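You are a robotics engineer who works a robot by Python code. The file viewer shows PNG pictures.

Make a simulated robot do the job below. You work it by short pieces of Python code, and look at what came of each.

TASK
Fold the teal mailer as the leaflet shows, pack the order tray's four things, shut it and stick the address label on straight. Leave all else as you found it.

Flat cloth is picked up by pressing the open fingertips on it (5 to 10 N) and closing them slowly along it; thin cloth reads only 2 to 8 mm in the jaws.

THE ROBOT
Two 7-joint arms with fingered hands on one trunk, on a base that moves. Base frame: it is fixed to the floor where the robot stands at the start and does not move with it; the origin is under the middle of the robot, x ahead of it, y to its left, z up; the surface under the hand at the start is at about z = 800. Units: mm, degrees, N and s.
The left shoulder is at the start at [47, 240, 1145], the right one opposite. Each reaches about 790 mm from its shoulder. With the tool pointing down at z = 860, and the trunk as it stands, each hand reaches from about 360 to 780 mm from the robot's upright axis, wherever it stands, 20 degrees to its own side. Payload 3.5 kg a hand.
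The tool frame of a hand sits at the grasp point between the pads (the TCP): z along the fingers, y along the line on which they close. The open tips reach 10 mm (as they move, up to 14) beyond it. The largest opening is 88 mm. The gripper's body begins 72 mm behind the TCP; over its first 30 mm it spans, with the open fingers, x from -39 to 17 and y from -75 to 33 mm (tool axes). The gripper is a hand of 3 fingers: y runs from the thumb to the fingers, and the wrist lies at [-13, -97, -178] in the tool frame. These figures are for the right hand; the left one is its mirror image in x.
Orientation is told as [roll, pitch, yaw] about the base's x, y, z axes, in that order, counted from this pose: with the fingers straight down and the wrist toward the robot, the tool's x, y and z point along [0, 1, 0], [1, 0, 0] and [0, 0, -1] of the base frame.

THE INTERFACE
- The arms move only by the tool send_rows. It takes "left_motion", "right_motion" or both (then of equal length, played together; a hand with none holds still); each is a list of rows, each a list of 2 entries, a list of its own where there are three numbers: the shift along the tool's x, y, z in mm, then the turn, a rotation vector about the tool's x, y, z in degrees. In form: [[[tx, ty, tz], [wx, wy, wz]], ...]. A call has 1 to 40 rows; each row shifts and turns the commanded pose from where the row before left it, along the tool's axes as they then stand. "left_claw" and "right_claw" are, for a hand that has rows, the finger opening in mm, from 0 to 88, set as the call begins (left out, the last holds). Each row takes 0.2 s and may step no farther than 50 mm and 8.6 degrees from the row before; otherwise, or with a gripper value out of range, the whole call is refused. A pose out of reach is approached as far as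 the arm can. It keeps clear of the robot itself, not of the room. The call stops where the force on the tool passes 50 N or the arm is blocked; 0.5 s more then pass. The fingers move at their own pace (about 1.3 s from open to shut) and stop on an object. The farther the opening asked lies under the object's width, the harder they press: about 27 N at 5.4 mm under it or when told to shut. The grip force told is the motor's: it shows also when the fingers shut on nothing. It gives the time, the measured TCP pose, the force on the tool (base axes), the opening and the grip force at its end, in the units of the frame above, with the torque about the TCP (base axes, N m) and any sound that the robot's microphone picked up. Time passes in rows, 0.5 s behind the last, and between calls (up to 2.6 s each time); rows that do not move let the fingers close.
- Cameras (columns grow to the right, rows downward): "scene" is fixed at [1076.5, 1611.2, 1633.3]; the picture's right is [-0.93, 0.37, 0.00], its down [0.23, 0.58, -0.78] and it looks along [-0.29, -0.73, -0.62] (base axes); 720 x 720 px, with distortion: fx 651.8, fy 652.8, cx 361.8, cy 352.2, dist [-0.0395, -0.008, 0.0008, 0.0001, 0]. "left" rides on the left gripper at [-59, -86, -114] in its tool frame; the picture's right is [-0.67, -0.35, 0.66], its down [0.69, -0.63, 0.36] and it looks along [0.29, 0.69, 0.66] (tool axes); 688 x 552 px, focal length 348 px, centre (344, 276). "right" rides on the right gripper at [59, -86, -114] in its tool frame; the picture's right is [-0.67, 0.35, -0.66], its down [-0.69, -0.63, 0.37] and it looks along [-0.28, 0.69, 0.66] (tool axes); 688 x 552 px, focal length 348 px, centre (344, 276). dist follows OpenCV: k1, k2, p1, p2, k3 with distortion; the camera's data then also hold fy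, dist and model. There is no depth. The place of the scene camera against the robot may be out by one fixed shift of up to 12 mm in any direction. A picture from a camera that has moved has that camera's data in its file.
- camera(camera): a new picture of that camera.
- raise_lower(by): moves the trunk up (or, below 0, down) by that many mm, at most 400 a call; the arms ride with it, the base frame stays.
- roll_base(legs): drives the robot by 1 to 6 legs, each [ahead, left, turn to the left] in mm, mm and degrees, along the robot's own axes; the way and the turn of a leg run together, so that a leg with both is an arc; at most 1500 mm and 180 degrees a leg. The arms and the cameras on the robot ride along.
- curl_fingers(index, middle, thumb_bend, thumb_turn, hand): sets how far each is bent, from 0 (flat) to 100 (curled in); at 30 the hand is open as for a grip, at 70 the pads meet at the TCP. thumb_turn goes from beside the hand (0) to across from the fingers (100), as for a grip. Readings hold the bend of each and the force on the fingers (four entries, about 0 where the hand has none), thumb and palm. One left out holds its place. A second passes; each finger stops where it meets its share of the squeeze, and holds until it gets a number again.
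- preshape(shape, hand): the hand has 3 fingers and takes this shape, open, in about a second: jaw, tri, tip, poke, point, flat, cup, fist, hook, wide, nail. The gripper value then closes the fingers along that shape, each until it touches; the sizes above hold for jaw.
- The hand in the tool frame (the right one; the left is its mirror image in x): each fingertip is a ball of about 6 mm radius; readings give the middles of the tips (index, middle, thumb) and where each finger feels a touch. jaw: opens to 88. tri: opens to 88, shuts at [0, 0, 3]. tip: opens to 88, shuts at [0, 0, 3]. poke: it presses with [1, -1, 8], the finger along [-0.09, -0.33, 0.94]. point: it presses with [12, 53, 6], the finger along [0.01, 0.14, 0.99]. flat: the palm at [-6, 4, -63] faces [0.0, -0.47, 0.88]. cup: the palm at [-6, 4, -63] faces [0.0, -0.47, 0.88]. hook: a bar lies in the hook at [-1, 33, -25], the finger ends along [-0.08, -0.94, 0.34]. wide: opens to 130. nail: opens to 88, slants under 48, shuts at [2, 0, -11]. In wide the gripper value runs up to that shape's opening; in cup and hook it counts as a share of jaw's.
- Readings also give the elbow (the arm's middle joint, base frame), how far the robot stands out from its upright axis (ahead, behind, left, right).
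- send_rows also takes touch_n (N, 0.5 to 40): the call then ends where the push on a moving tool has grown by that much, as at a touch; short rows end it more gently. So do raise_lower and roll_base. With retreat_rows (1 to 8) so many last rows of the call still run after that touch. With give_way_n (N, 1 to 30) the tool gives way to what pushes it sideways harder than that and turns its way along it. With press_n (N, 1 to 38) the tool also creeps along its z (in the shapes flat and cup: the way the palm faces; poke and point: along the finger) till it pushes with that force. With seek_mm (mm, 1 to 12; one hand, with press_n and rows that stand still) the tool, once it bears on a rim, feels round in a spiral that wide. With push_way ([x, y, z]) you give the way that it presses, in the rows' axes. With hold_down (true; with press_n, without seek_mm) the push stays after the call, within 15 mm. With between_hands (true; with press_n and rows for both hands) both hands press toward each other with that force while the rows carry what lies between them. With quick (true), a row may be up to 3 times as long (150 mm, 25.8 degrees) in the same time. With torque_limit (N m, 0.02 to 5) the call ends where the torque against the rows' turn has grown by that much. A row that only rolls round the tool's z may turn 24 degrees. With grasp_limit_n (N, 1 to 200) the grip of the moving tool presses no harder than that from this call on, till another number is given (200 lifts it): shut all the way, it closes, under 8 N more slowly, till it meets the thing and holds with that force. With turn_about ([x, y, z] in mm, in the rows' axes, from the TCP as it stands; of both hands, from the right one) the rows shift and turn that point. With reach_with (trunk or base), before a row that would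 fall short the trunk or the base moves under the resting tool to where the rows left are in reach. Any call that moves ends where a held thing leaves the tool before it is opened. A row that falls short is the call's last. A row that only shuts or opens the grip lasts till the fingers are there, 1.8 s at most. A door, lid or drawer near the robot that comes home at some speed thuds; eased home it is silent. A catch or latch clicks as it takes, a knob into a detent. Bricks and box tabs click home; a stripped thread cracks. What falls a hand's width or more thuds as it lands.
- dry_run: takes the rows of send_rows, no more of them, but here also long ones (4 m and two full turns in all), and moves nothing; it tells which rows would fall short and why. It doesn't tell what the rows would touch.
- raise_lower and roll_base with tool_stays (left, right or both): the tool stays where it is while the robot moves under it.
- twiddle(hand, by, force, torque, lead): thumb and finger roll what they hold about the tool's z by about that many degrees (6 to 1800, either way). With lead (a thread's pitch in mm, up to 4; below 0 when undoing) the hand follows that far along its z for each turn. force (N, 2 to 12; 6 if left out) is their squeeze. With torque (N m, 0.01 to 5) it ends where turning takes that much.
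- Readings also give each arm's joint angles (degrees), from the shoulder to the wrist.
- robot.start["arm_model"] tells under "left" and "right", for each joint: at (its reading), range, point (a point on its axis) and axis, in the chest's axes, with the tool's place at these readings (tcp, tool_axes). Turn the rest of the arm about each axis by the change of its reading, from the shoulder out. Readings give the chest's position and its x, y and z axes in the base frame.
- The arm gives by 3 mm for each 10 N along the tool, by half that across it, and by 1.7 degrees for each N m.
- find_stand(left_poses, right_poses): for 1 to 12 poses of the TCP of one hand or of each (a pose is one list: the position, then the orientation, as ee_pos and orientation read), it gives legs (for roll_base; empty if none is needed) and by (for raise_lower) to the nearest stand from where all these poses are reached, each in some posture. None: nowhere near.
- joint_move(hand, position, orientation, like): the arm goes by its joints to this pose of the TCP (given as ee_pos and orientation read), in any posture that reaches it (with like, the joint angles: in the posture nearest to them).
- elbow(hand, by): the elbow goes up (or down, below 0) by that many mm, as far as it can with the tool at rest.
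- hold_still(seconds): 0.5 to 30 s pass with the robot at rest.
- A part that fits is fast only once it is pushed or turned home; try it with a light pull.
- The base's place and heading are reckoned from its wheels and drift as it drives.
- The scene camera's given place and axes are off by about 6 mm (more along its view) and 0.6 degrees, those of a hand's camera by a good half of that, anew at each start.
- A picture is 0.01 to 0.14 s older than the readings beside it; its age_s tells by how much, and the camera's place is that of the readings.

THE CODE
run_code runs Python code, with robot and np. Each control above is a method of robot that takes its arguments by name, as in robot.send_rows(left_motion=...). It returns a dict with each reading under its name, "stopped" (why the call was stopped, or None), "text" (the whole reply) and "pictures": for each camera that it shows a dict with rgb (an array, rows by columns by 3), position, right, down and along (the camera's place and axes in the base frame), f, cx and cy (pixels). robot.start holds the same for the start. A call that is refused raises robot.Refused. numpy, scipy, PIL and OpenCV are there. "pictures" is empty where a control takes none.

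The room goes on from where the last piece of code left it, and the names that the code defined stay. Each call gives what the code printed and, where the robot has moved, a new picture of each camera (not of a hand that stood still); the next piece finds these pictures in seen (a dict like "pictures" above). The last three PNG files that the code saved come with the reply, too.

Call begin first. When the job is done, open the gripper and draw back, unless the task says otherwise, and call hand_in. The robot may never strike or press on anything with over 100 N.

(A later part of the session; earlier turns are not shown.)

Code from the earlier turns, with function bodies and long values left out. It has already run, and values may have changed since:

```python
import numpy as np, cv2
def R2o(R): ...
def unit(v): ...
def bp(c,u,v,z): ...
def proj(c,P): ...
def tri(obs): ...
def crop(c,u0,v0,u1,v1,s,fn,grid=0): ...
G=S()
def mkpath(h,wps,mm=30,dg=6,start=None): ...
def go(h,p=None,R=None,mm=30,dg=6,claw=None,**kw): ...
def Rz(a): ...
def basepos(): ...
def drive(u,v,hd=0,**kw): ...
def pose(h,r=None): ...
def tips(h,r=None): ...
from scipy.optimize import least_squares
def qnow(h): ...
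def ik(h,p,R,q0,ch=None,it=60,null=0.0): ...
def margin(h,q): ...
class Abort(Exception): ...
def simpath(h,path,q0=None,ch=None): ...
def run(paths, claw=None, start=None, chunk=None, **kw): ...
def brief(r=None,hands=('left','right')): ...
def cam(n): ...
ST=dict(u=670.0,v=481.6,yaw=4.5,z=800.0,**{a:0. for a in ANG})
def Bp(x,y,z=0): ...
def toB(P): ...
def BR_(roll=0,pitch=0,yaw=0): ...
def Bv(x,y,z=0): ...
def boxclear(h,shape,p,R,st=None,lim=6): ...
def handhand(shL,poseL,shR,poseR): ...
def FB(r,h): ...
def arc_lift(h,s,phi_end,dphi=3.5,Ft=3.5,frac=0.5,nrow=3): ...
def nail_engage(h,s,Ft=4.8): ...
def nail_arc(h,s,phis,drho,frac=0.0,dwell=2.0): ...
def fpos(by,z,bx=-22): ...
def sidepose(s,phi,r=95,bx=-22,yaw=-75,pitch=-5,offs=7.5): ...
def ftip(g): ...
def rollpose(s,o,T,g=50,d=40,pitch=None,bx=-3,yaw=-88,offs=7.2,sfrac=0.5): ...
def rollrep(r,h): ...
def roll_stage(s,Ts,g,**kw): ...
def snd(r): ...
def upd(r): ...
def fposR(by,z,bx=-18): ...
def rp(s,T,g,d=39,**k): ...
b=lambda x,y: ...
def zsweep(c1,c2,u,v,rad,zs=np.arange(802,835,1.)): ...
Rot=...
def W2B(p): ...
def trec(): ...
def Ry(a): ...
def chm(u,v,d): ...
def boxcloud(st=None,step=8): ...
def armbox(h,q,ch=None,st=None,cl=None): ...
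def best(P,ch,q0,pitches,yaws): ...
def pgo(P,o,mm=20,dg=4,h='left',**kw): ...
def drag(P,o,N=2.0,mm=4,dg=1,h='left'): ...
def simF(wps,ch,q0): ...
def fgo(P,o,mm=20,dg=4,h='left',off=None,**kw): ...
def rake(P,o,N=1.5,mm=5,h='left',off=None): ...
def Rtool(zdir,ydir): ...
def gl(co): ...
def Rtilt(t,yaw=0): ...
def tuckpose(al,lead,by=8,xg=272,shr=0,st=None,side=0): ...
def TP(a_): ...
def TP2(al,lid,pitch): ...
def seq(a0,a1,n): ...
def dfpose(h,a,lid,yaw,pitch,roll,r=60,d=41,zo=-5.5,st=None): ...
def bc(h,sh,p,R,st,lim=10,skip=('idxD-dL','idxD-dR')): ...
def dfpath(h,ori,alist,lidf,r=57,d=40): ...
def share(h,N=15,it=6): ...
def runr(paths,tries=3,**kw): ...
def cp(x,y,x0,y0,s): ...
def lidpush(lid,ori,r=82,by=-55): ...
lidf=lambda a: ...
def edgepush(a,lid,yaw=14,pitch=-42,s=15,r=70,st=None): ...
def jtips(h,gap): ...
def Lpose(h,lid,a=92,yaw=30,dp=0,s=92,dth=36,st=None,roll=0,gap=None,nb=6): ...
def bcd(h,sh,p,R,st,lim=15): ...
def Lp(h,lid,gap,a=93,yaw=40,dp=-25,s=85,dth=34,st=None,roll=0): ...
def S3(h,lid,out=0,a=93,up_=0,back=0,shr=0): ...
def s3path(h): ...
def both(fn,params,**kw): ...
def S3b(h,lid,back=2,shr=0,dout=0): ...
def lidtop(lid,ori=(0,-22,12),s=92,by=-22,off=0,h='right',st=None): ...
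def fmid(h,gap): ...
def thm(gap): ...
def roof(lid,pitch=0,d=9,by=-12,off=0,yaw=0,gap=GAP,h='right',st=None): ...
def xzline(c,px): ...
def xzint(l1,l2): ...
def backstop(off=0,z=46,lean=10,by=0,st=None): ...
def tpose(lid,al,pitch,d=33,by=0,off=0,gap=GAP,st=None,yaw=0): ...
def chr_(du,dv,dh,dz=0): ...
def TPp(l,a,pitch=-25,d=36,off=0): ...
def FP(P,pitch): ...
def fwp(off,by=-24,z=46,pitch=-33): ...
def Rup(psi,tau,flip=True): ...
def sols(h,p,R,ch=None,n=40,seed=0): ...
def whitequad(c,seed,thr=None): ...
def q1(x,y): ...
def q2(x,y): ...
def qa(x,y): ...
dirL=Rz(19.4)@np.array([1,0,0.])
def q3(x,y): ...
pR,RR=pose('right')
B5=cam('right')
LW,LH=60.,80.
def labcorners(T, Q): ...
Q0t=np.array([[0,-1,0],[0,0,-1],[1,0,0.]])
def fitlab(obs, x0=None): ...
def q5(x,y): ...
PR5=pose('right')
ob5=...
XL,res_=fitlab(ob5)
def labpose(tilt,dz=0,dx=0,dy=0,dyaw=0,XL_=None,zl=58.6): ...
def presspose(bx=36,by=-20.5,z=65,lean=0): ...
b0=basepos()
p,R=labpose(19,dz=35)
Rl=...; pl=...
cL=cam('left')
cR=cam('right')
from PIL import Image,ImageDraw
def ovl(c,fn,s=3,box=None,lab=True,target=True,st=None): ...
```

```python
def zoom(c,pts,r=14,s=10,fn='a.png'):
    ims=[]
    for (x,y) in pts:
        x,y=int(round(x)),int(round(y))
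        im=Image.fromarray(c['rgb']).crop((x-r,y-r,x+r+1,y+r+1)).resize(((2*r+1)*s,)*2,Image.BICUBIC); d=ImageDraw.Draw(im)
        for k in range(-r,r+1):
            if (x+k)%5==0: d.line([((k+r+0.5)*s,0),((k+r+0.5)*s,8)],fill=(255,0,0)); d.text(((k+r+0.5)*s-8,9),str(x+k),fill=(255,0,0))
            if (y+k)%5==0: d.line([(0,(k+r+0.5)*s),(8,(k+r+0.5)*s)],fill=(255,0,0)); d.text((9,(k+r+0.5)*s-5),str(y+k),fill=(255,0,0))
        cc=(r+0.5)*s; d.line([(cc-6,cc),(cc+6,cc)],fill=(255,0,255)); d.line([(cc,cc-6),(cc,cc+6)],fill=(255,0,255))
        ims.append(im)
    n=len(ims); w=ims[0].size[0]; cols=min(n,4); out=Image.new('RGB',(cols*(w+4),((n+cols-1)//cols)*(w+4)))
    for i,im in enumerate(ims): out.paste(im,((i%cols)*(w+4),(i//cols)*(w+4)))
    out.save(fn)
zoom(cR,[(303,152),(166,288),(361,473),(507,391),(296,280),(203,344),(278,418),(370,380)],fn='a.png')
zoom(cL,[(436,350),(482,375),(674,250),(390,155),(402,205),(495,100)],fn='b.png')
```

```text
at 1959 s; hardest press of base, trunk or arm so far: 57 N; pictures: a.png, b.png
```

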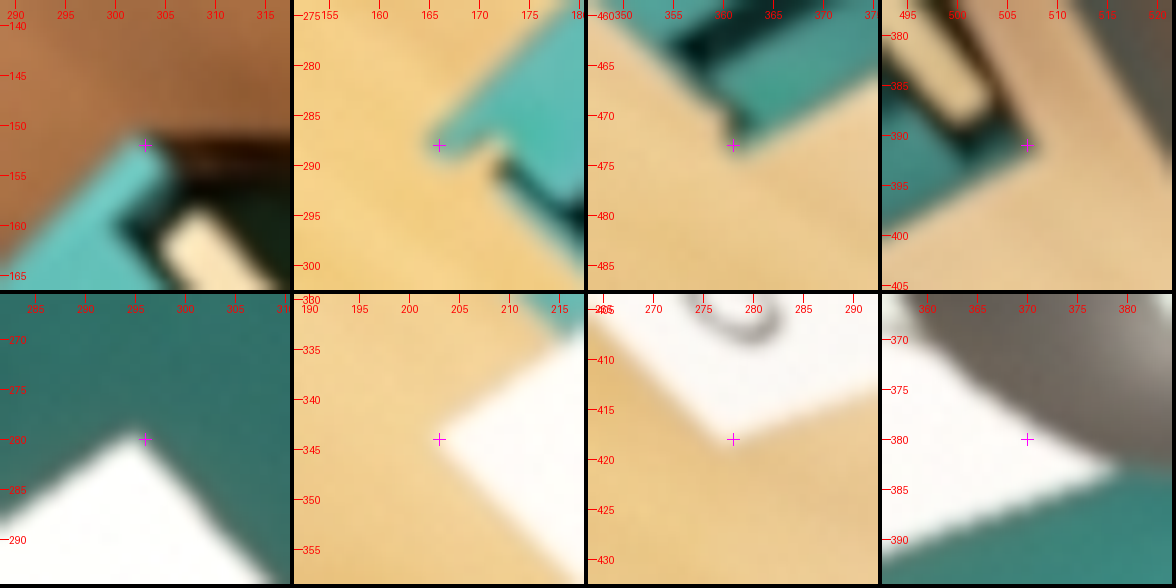

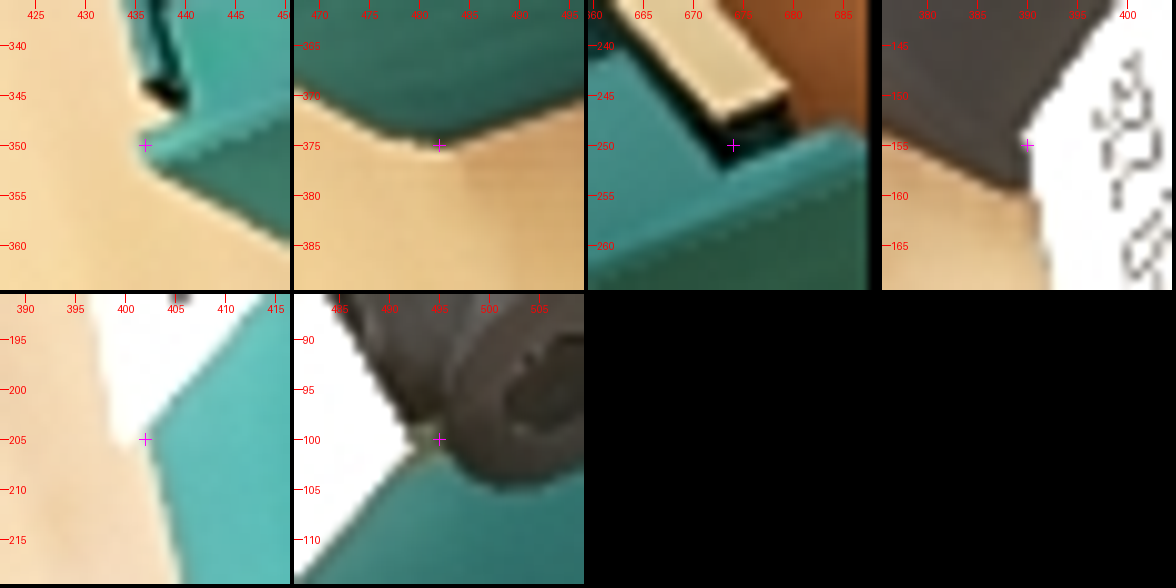

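```python
def fitbox(obs,free_z=False,hw=95.5,hd=60.5,zt=60.5):
    def rs(x):
        out=[]
        for c,(sx,sy),u_,v_ in obs:
            P=np.array([x[0],x[1],800+(x[3] if free_z else zt)])+Rz(x[2])@np.array([sx*(x[4] if free_z else hd),sy*hw,0])
            out+=list(np.array(proj(c,P)).ravel()[:2]-[u_,v_])
        return out
    r=least_squares(rs,[ST['u'],ST['v'],ST['yaw']]+([60.5,60.5] if free_z else [])); return r.x.round(2),r.fun.round(1)
obR=[(cR,(-1,-1),302.3,150.5),(cR,(1,-1),164.2,287.7),(cR,(1,1),361.3,474),(cR,(-1,1),508.3,391.8)]
obL=[(cL,(1,1),435.6,351.5),(cL,(-1,1),687.5,249.5)]
print(fitbox(obR),fitbox(obR,True)); print(fitbox(obL)); print(fitbox(obR+obL))
PRh=pose('right')
obl=[(cR,PRh,'NR',295.2,278.8),(cR,PRh,'FR',202.6,344),(cR,PRh,'FL',277,419),(cR,PRh,('FL','NL'),378,383.3)]
oblL=[(cL,PRh,'FR',389.2,153.5),(cL,PRh,'FL',399.5,206.5),(cL,PRh,'NL',493,101.2)]
print(fitlab(obl,XL)); print(fitlab(obl+oblL,XL))
```

```text
(array([622.44, 433.71,  -7.44]), array([-2.1, -1.1, -0.2, -1.9,  0.7,  2.7,  1.6,  2.2])) (array([623.81, 434.1 ,  -7.34,  57.43,  61.64]), array([-0.6,  0.1,  1. , -0.5, -0.8,  1. ,  0.4, -0.4]))
(array([624.42, 433.12,  -6.71]), array([-0.9,  0.2,  0.4, -0.3]))
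(array([622.94, 433.34,  -7.49]), array([-3. , -0.9, -1.1, -1.9, -0.3,  2.8,  0.5,  2.5, -0.9, -1.1,  2.4,
        1. ]))
(array([-2.753833  , -5.38249495, 31.96989589,  8.16363092, -0.15781386,
        5.91465   ]), array([-0. ,  0. , -0.1, -0.1,  0.1,  0.1,  0. ,  0.1]))
(array([-3.4731743 , -4.30702911, 35.14143343,  8.25151851, -0.29461781,
        7.04413857]), array([-1.2,  1.5,  0.7,  0. , -1.4,  0.5,  0.4,  2. , -0.1, -0.3, -0.9,
        1.5,  0.1,  1. ]))
at 1959 s; hardest press of base, trunk or arm so far: 57 N; pictures: none, as the robot has not moved
```

```python
XL,_=fitlab(obl,XL); ST.update(u=623.3,v=433.9,yaw=-7.35); cl=boxcloud(ST)
p,R=labpose(19,dz=0); print(boxclear('right','jaw0',p,R,ST,10),'|',boxclear('right','jaw8',p+np.array([0,0,3.]),R,ST,10))
p,R=labpose(19,dz=6)
try: go('right',p,R,mm=6)
except Abort as e: print('ABORT',e)
upd(robot.hold_still(seconds=0.5))
brief(hands=['right']); print(pose('right')[0]-p)
cL=cam('left'); cR=cam('right')
ovl(cL,'a.png',s=3,box=(340,60,688,400)); ovl(cR,'b.png',s=3,box=(120,130,560,530))
```

```text
midP-F:7o midM-F:7o | midP-F:9o midM-F:9i
t=1960.7
 R p=[591.0, 414.0, 887.7] o=[11.5, 62.1, -175.1] F=[0.0, -1.0, -0.1] gap=0.0 ff=[3.3, 2.3, 5.6, 0.1] tips=[[591.3, 408.2, 883.3], [593.3, 422.7, 882.4], [595.1, 413.7, 891.3]] elb=[ 403.  186. 1140.]
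 left_mean force: [-0.21, -0.2, -0.26]
 right_mean force: [0.19, 0.0, -0.01]
 right_touch: [[4.5, -0.5, 1.6], [-9.1, -1.1, 2.8], [-1.1, -1.0, 2.9]]
[-0.38973855 -0.33824224 -0.00794219]
at 1961 s; hardest press of base, trunk or arm so far: 57 N; pictures: scene, right, a.png, b.png
```

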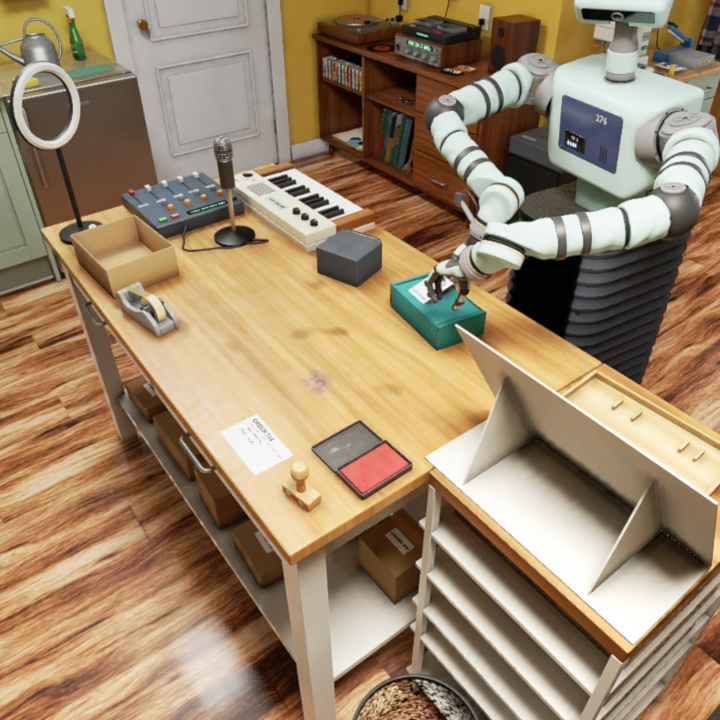

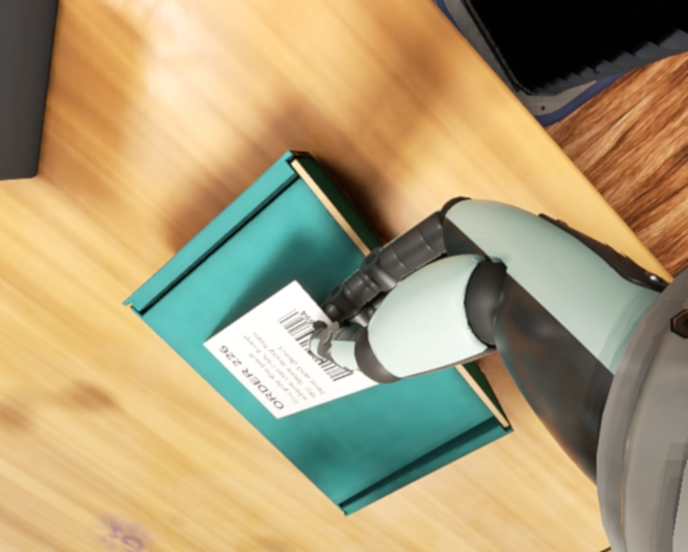

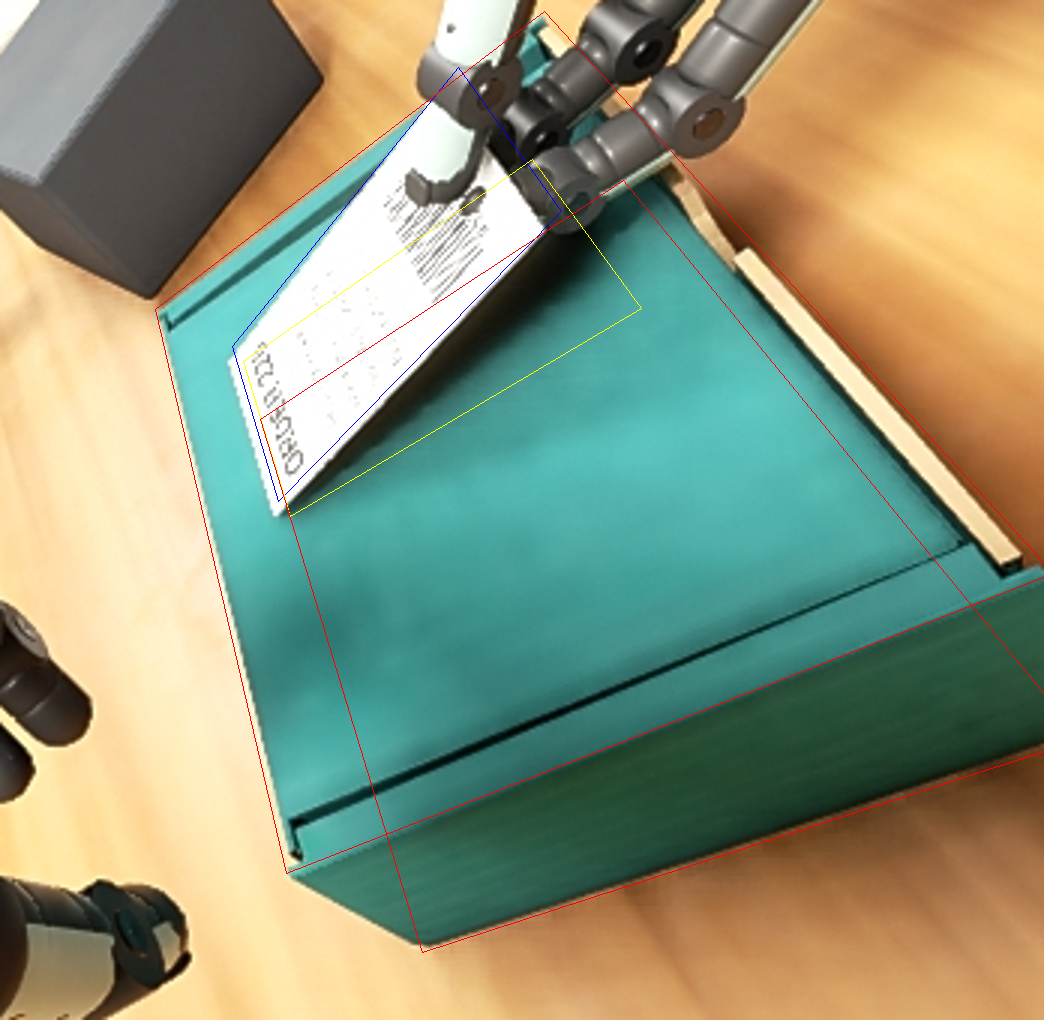

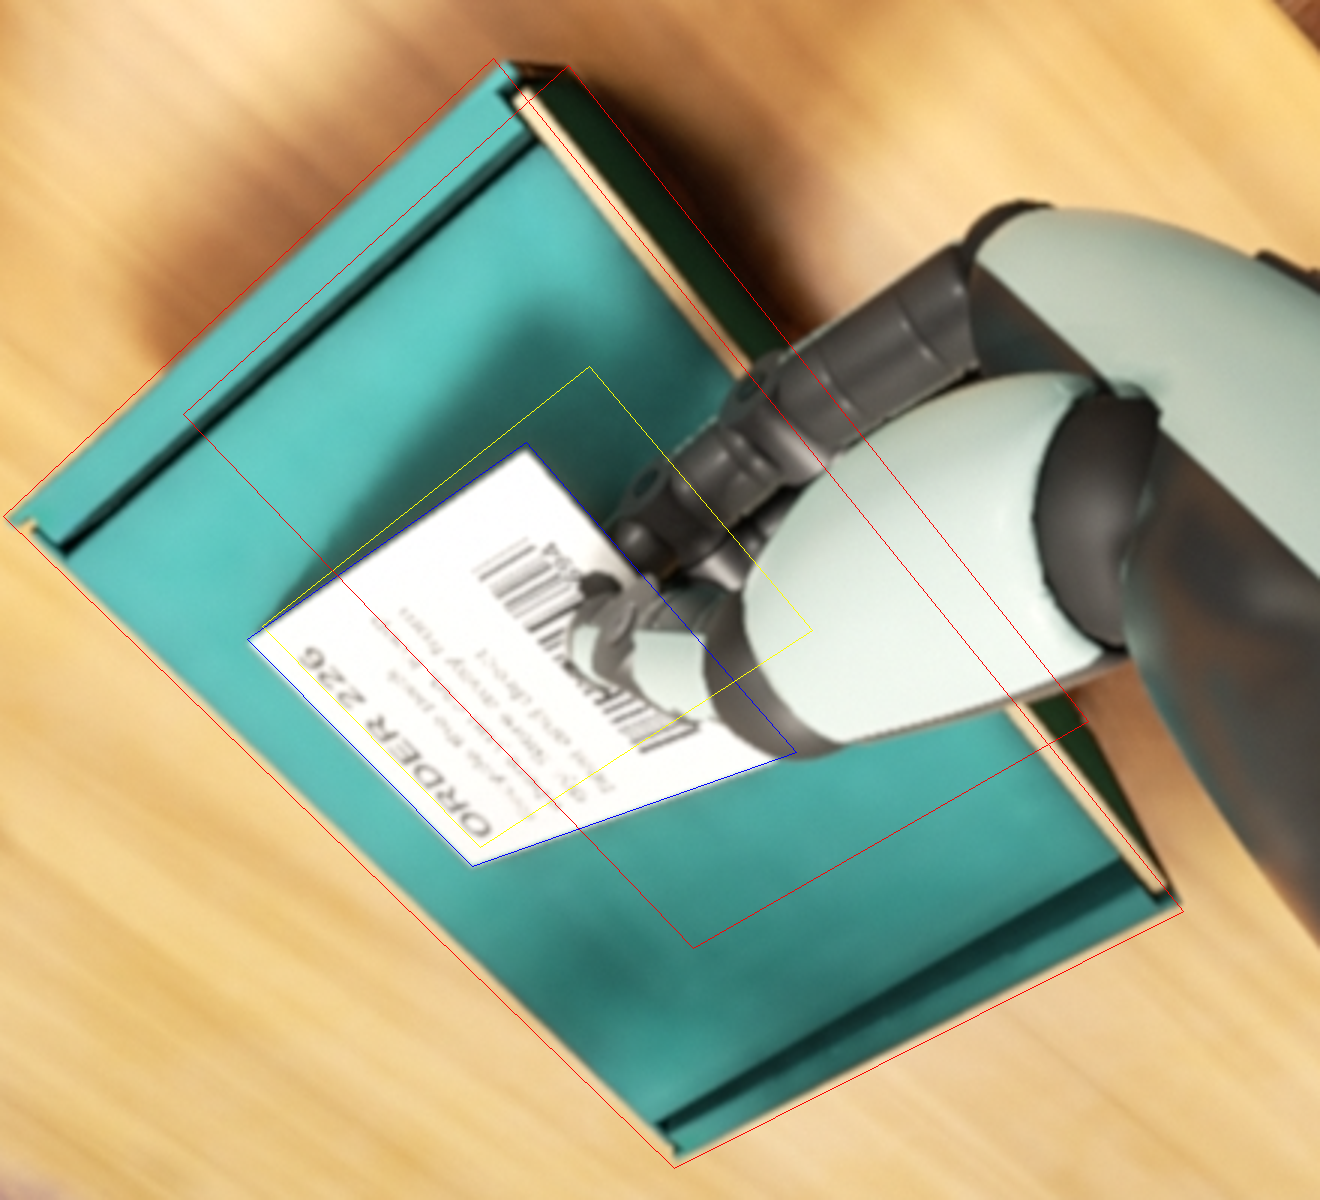

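```python
zoom(cR,[(289,150),(123,303),(345,515),(513,431),(296,280),(203,344),(278,418),(370,380)],fn='a.png')
zoom(cL,[(436,350),(393,164),(521,67),(686,250),(416,180),(432,232),(522,136)],fn='b.png')
```

```text
at 1961 s; hardest press of base, trunk or arm so far: 57 N; pictures: a.png, b.png
```

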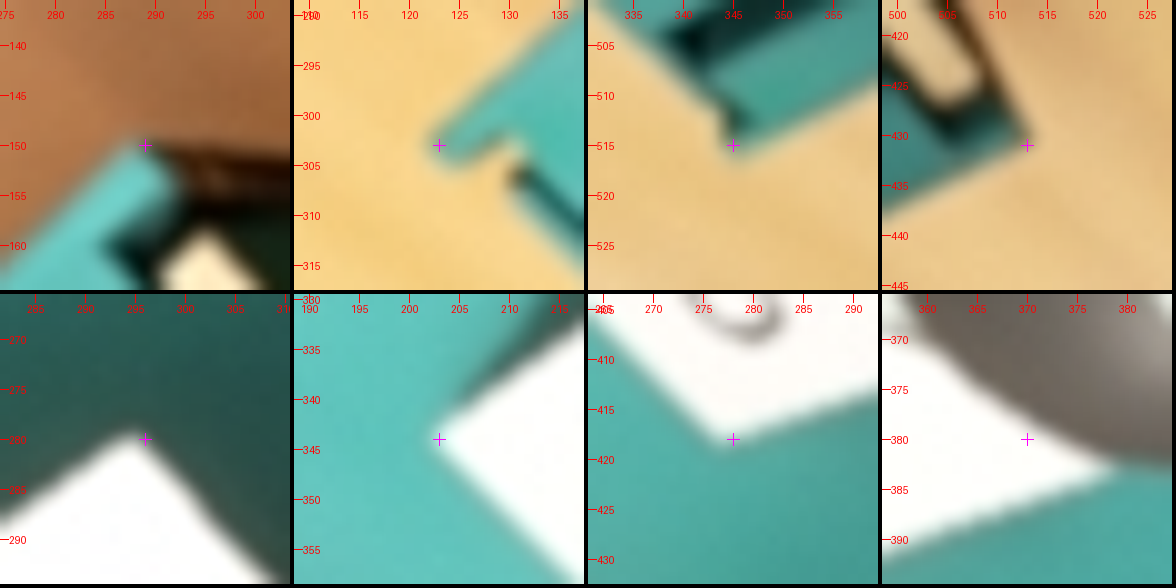

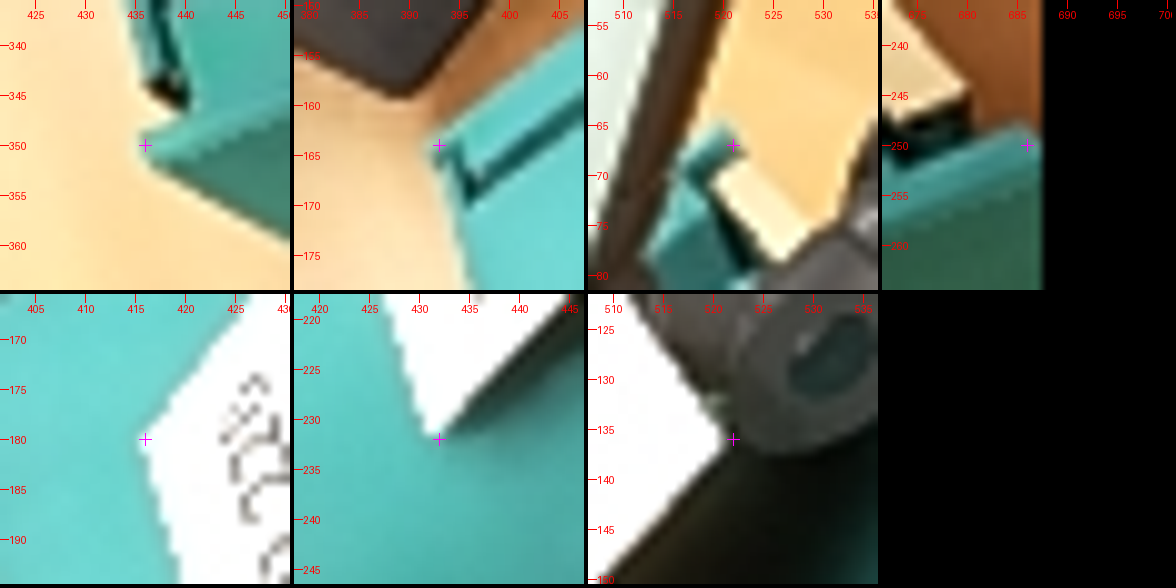

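```python
T_={}
for nm,a,b_ in [('bFR',(288,149),(520,64.5)),('bBR',(121.2,302.6),(391.8,163.8)),('bBL',(345.2,516.2),(435.6,351.5)),('bFL',(513.8,431),(687.5,250)),('FR',(202.2,343.7),(415.2,180)),('FL',(276.8,419),(431,232.6))]:
    P,e=tri([(cR,*a),(cL,*b_)]); T_[nm]=P; print(nm,toB(P).round(1),np.round(e,1))
cb=np.mean([T_[k] for k in ['bFR','bBR','bBL','bFL']],0); print('centre',toB(cb).round(1))
def yawof(d): return np.degrees(np.arctan2(-d[0],d[1]))
print(yawof(T_['bBL']-T_['bBR']),yawof(T_['bFL']-T_['bFR']),'label',yawof(T_['FL']-T_['FR']),np.linalg.norm(T_['FL']-T_['FR']))
print(fitbox([(cR,(-1,-1),288,149),(cR,(1,-1),121.2,302.6),(cR,(1,1),345.2,516.2),(cR,(-1,1),513.8,431)],True))
```

```text
bFR [-60.7 -94.2  60.3] [1.2 1.2]
bBR [ 60.9 -94.4  59.8] [0.3 0.3]
bBL [60.4 95.1 59. ] [0.5 0.5]
bFL [-60.6  94.1  59.8] [0.6 0.6]
FR [ 42.3 -50.3  61.5] [0.5 0.5]
FL [42.2 10.8 61.6] [0.2 0.2]
centre [ 0.   0.1 59.7]
-7.205396370770533 -7.377330678807462 label -7.232188742637904 61.018745927482996
(array([624.01, 434.76,  -7.32,  57.7 ,  61.73]), array([-0.9, -0. ,  1.5, -0.5, -1.3,  1. ,  0.7, -0.3]))
at 1961 s; hardest press of base, trunk or arm so far: 57 N; pictures: none, as the robot has not moved
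```

```python
pR,RR=pose('right')
pL,RL=pose('left'); tl=[RL.T@(t-pL) for t in tips('left')]; print(np.round(tl,1))
def press2(bx,by,z,tl=tl,lean=0):
    a=unit(tl[0]-tl[2]); zt=unit(np.array([0,0,1.])-a*a[2]); At=np.c_[a,zt,np.cross(a,zt)]
    aw=Bv(0,-1,0); zw=unit(np.array([0,0,-1.])+Bv(-np.tan(np.radians(lean)),0,0)); Aw=np.c_[aw,zw,np.cross(aw,zw)]
    R=Aw@At.T; return Bp(bx,by,z)-R@((tl[0]+tl[2])/2),R
pl,Rl=press2(35.5,-20.5,80); print(R2o(Rl))
pthl=mkpath('left',[(pl+Bv(15,20,25),Rl),(pl,Rl)],mm=15); print(simpath('left',pthl),[handhand('jaw28',w,'jaw0',(pR,RR)) for w in pthl[-3:]],handhand('jaw28',press2(35.5,-20.5,66),'jaw0',(pR,RR)))
try:
    go('right',pR+Bv(-2.3,-0.7,0),RR,mm=3)
    go('right',pR+Bv(-2.3,-0.7,-3.0),RR,mm=1)
    run({'left':pthl})
except Abort as e: print('ABORT',e)
brief(); print([toB(t).round(1) for t in tips('left')],toB(pose('right')[0])-toB(pR))
cL=cam('left'); cR=cam('right')
ovl(cL,'a.png',s=2,lab=False); ovl(cR,'b.png',s=3,box=(120,130,560,530),lab=False)
```

```text
[[ -5.1  19.8   4.3]
 [  8.8  20.5   3.5]
 [ -0.3 -21.    2. ]]
[ -0.3747964   -3.18246976 -90.62975152]
{'clear': (145, 'palm', 'table'), 'err': 0.2, 'margin': 21, 'elbow_z': 1120, 'q': array([ 82.,  39., -79.,  62., 139., -60., -43.])} ['idxD/thD:59', 'cam/flange:50', 'cam/flange:42'] cam/flange:43
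t=1965.4
 L p=[659.4, 408.6, 882.6] o=[-0.2, -3.3, -90.6] F=[0.1, -0.4, -0.3] gap=27.4 ff=[0.0, 0.0, 0.0, 0.0] tips=[[654.0, 388.6, 879.5], [667.9, 387.8, 880.3], [659.3, 429.4, 879.4]] elb=[ 460.  701. 1124.]
 R p=[587.0, 412.6, 884.2] o=[11.4, 62.1, -175.1] F=[-0.2, -0.3, -0.4] gap=0.0 ff=[3.0, 2.8, 5.8, 0.0] tips=[[587.1, 407.4, 879.0], [589.3, 421.3, 878.9], [591.1, 412.3, 887.8]] elb=[ 402.  185. 1137.]
 right_touch: [[6.7, 1.0, 3.1], [-8.8, -1.5, 2.2], [-1.8, -0.4, 3.0]]
[array([ 36.3, -41. ,  79.5]), array([ 50.2, -40. ,  80.3]), array([36.3,  0.1, 79.4])] [-3.80488745 -1.87958279 -3.5       ]
at 1965 s; hardest press of base, trunk or arm so far: 57 N; pictures: scene, left, a.png, b.png
```

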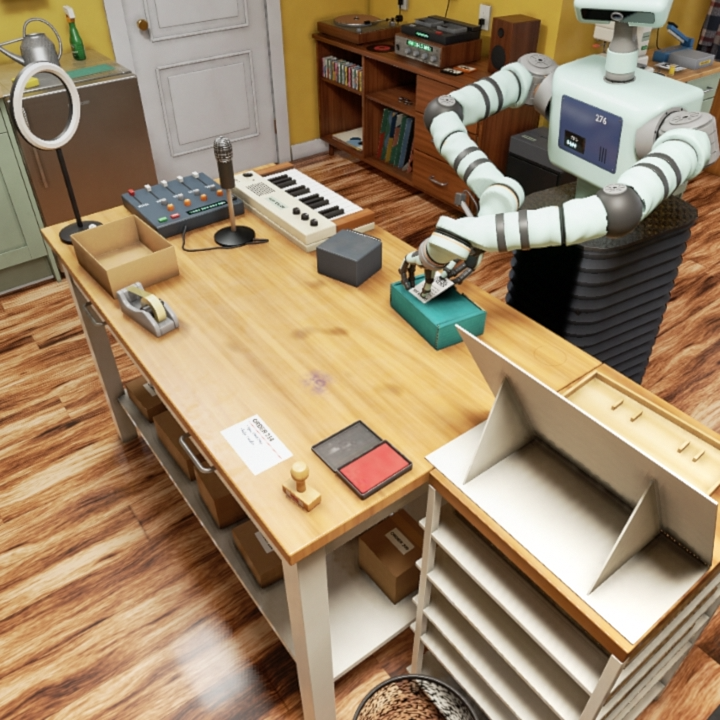

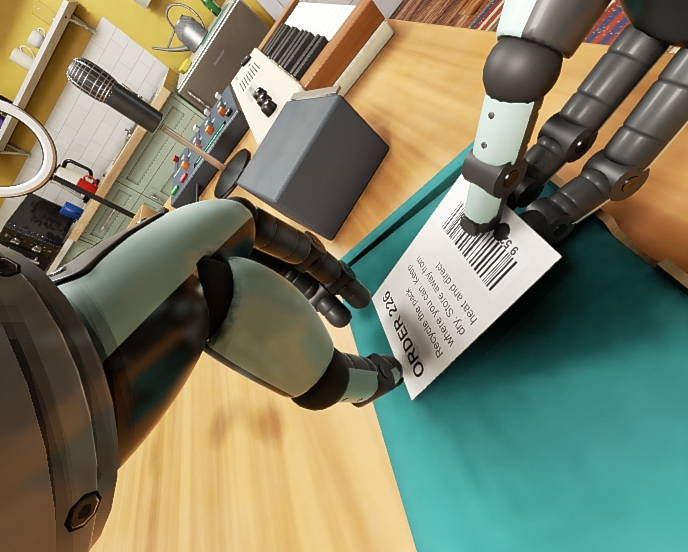

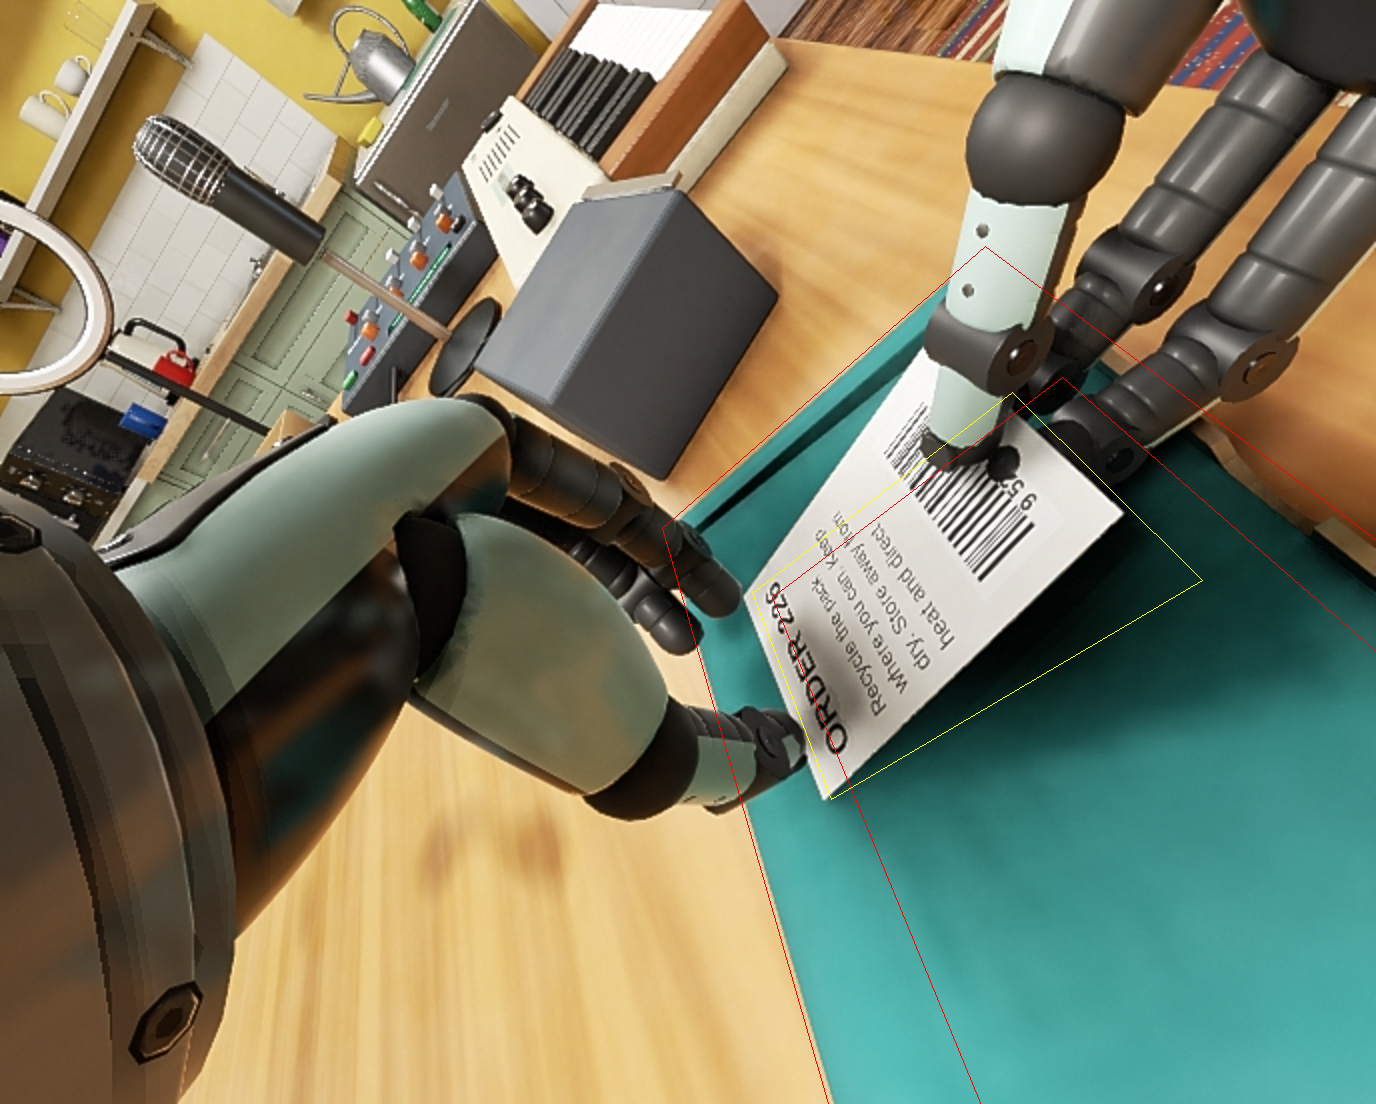

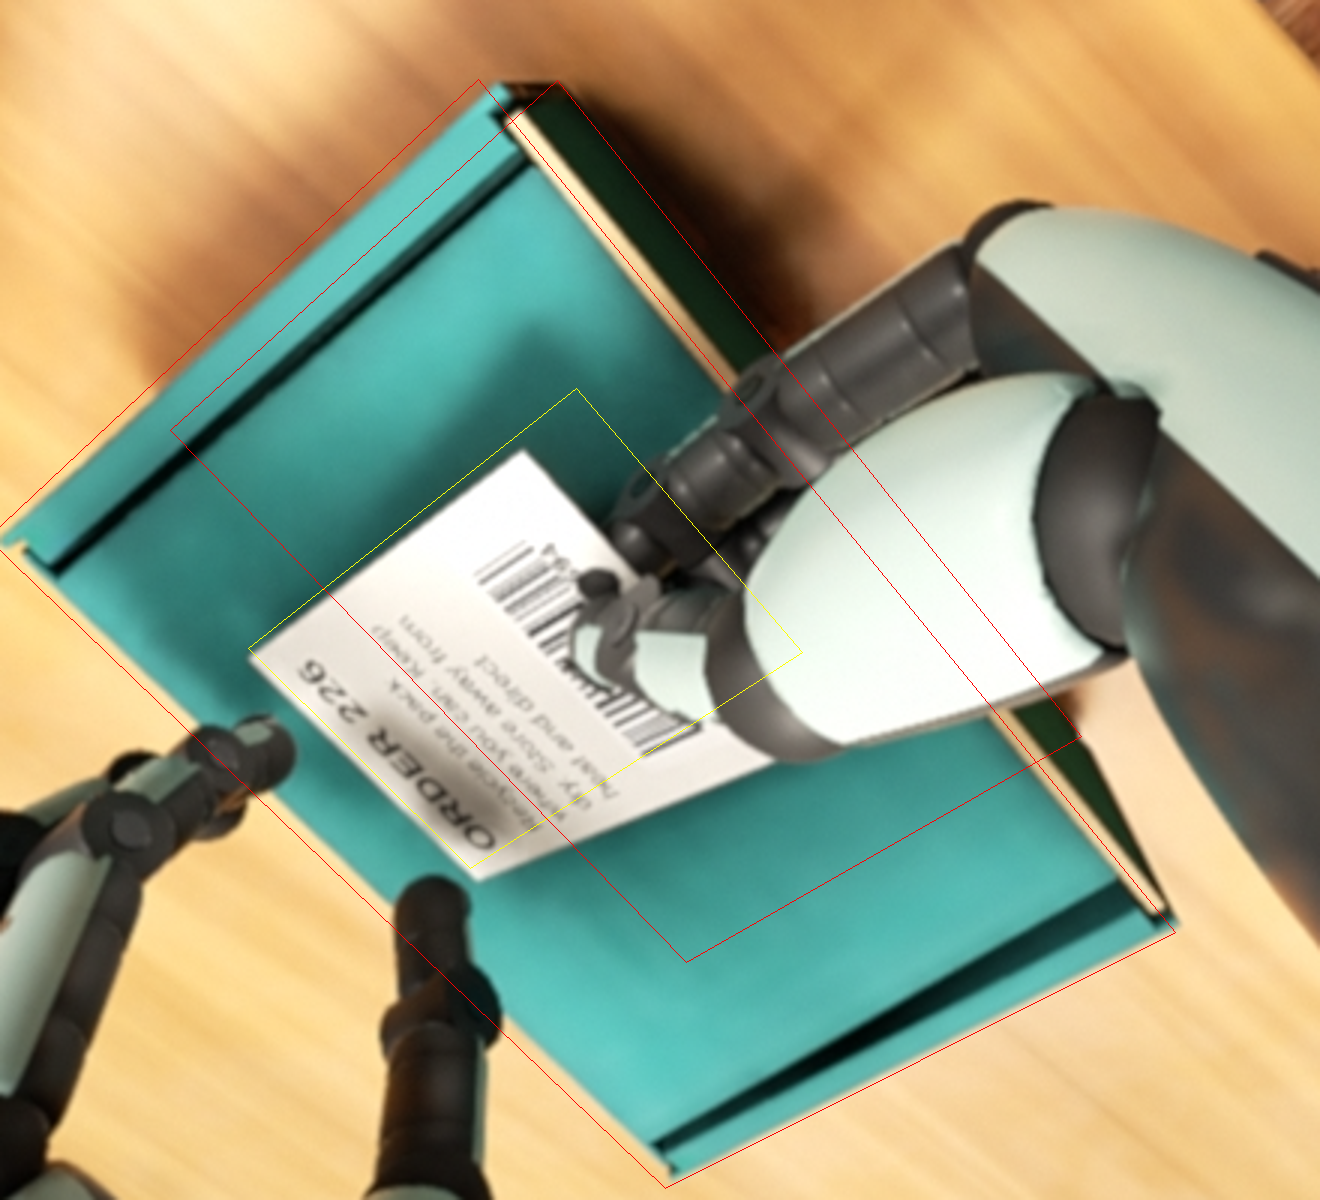

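```python
zoom(cR,[(286,157),(120,310),(343,522),(513,437),(295,280),(203,349),(280,424),(370,383)],fn='a.png')
zoom(cL,[(372,298),(412,400),(562,256),(338,262)],fn='b.png')
```

```text
at 1965 s; hardest press of base, trunk or arm so far: 57 N; pictures: a.png, b.png
```

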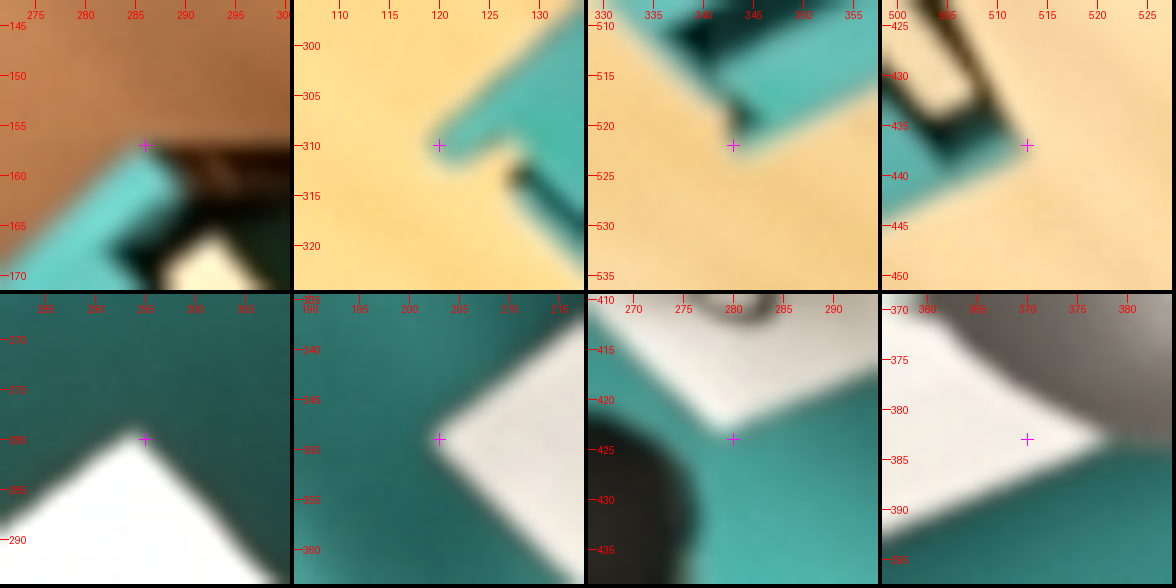

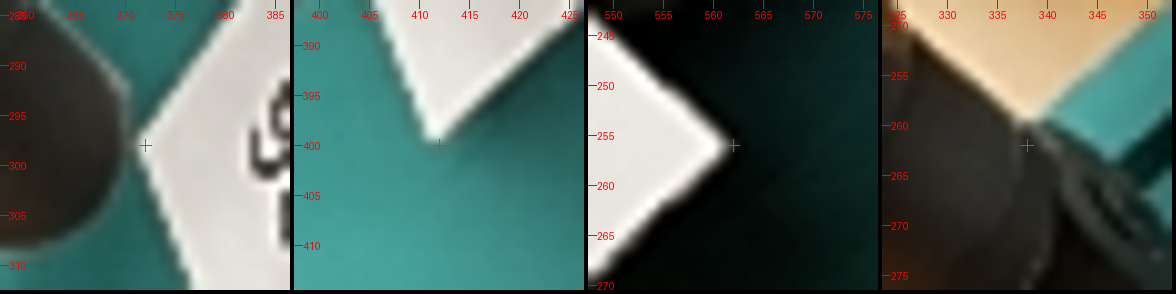

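```python
Bx={k:bp(cR,*a,859.7) for k,a in {'FR':(285.5,156),'BR':(118.2,310),'BL':(343.3,523.3),'FL':(513.8,437.8)}.items()}
print({k:toB(v).round(1) for k,v in Bx.items()},yawof(Bx['BL']-Bx['BR']),yawof(Bx['FL']-Bx['FR']))
a_,e1=tri([(cR,201.6,349),(cL,371,297.7)]); b_,e2=tri([(cR,278.7,423.6),(cL,411,400.7)]); print(toB(a_).round(1),toB(b_).round(1),yawof(b_-a_),e1,e2)
a_=bp(cR,201.6,349,859.5); b_=bp(cR,278.7,423.6,859.5); print(toB(a_).round(1),toB(b_).round(1),yawof(b_-a_))
a_=bp(cL,371,297.7,859.5); b_=bp(cL,411,400.7,859.5); print(toB(a_).round(1),toB(b_).round(1),yawof(b_-a_))
print('back edge from left cam',yawof(bp(cL,411,551,859.3)-bp(cL,374,404,859.3)))
```

```text
{'FR': array([-62.6, -93.3,  59.7]), 'BR': array([ 60.3, -93.6,  59.7]), 'BL': array([58.9, 95. , 59.7]), 'FL': array([-62.3,  95. ,  59.7])} -6.921709469438185 -7.455432237559822
[ 40.9 -49.7  60.3] [38.9 11.1 62. ] -5.534767981841952 [0.672292749134551, 0.6722927491345045] [0.9900883684916756, 0.9900883684917788]
[ 40.7 -49.5  59.5] [39.8 12.3 59.5] -6.507198589944809
[ 42.  -50.9  59.5] [41.2  9.4 59.5] -6.635490442158654
back edge from left cam -10.078336447613962
at 1965 s; hardest press of base, trunk or arm so far: 57 N; pictures: none, as the robot has not moved
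```

```python
try:
    go('left',*press2(36.5,-20.0,71),mm=3)
    for z in [69.5,68.5,67.5,66.5,65.5,64.8,64.0]:
        go('left',*press2(36.5,-20.0,z),mm=1)
        ff=G.last['left_finger forces']; print(z,[toB(t).round(1) for t in tips('left')],ff,G.last['right_finger forces'])
        if ff[0]+ff[4]>2.2: break
except Abort as e: print('ABORT',e)
brief(); print(G.snd[-1])
cL=cam('left'); cR=cam('right')
ovl(cL,'a.png',s=3,box=(300,150,688,480),lab=False); ovl(cR,'b.png',s=3,box=(120,130,560,530),lab=False)
```

```text
69.5 [array([ 35.4, -40.4,  72.6]), array([ 49.3, -39.4,  73.3]), array([36.1, -0.6, 72.2])] [0.0, 0.1, 0.0, 0.0, 2.9, 0.0] [3.6, 2.9, 0.1, 0.0, 6.1, 0.0]
t=1967.4
 L p=[658.5, 409.2, 875.9] o=[-0.4, -2.8, -90.5] F=[0.7, 0.2, 3.4] gap=24.7 ff=[0.0, 0.1, 2.9, 0.0] tips=[[653.2, 389.3, 872.6], [667.1, 388.5, 873.3], [659.1, 428.6, 872.2]] elb=[ 461.  697. 1118.]
 R p=[587.0, 412.7, 884.3] o=[11.4, 62.1, -175.1] F=[0.1, 0.4, -0.4] gap=0.0 ff=[3.6, 2.9, 6.1, 0.0] tips=[[587.1, 406.8, 879.9], [589.3, 421.4, 879.0], [591.2, 412.4, 887.9]] elb=[ 402.  185. 1137.]
 left_touch: [None, None, [-2.5, -24.0, 10.0]]
 right_touch: [[6.5, -0.9, 3.2], [-9.0, -0.6, 3.0], [0.3, -0.7, 2.6]]
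(1058.3, 'click, click')
at 1967 s; hardest press of base, trunk or arm so far: 57 N; pictures: scene, left, a.png, b.png
```

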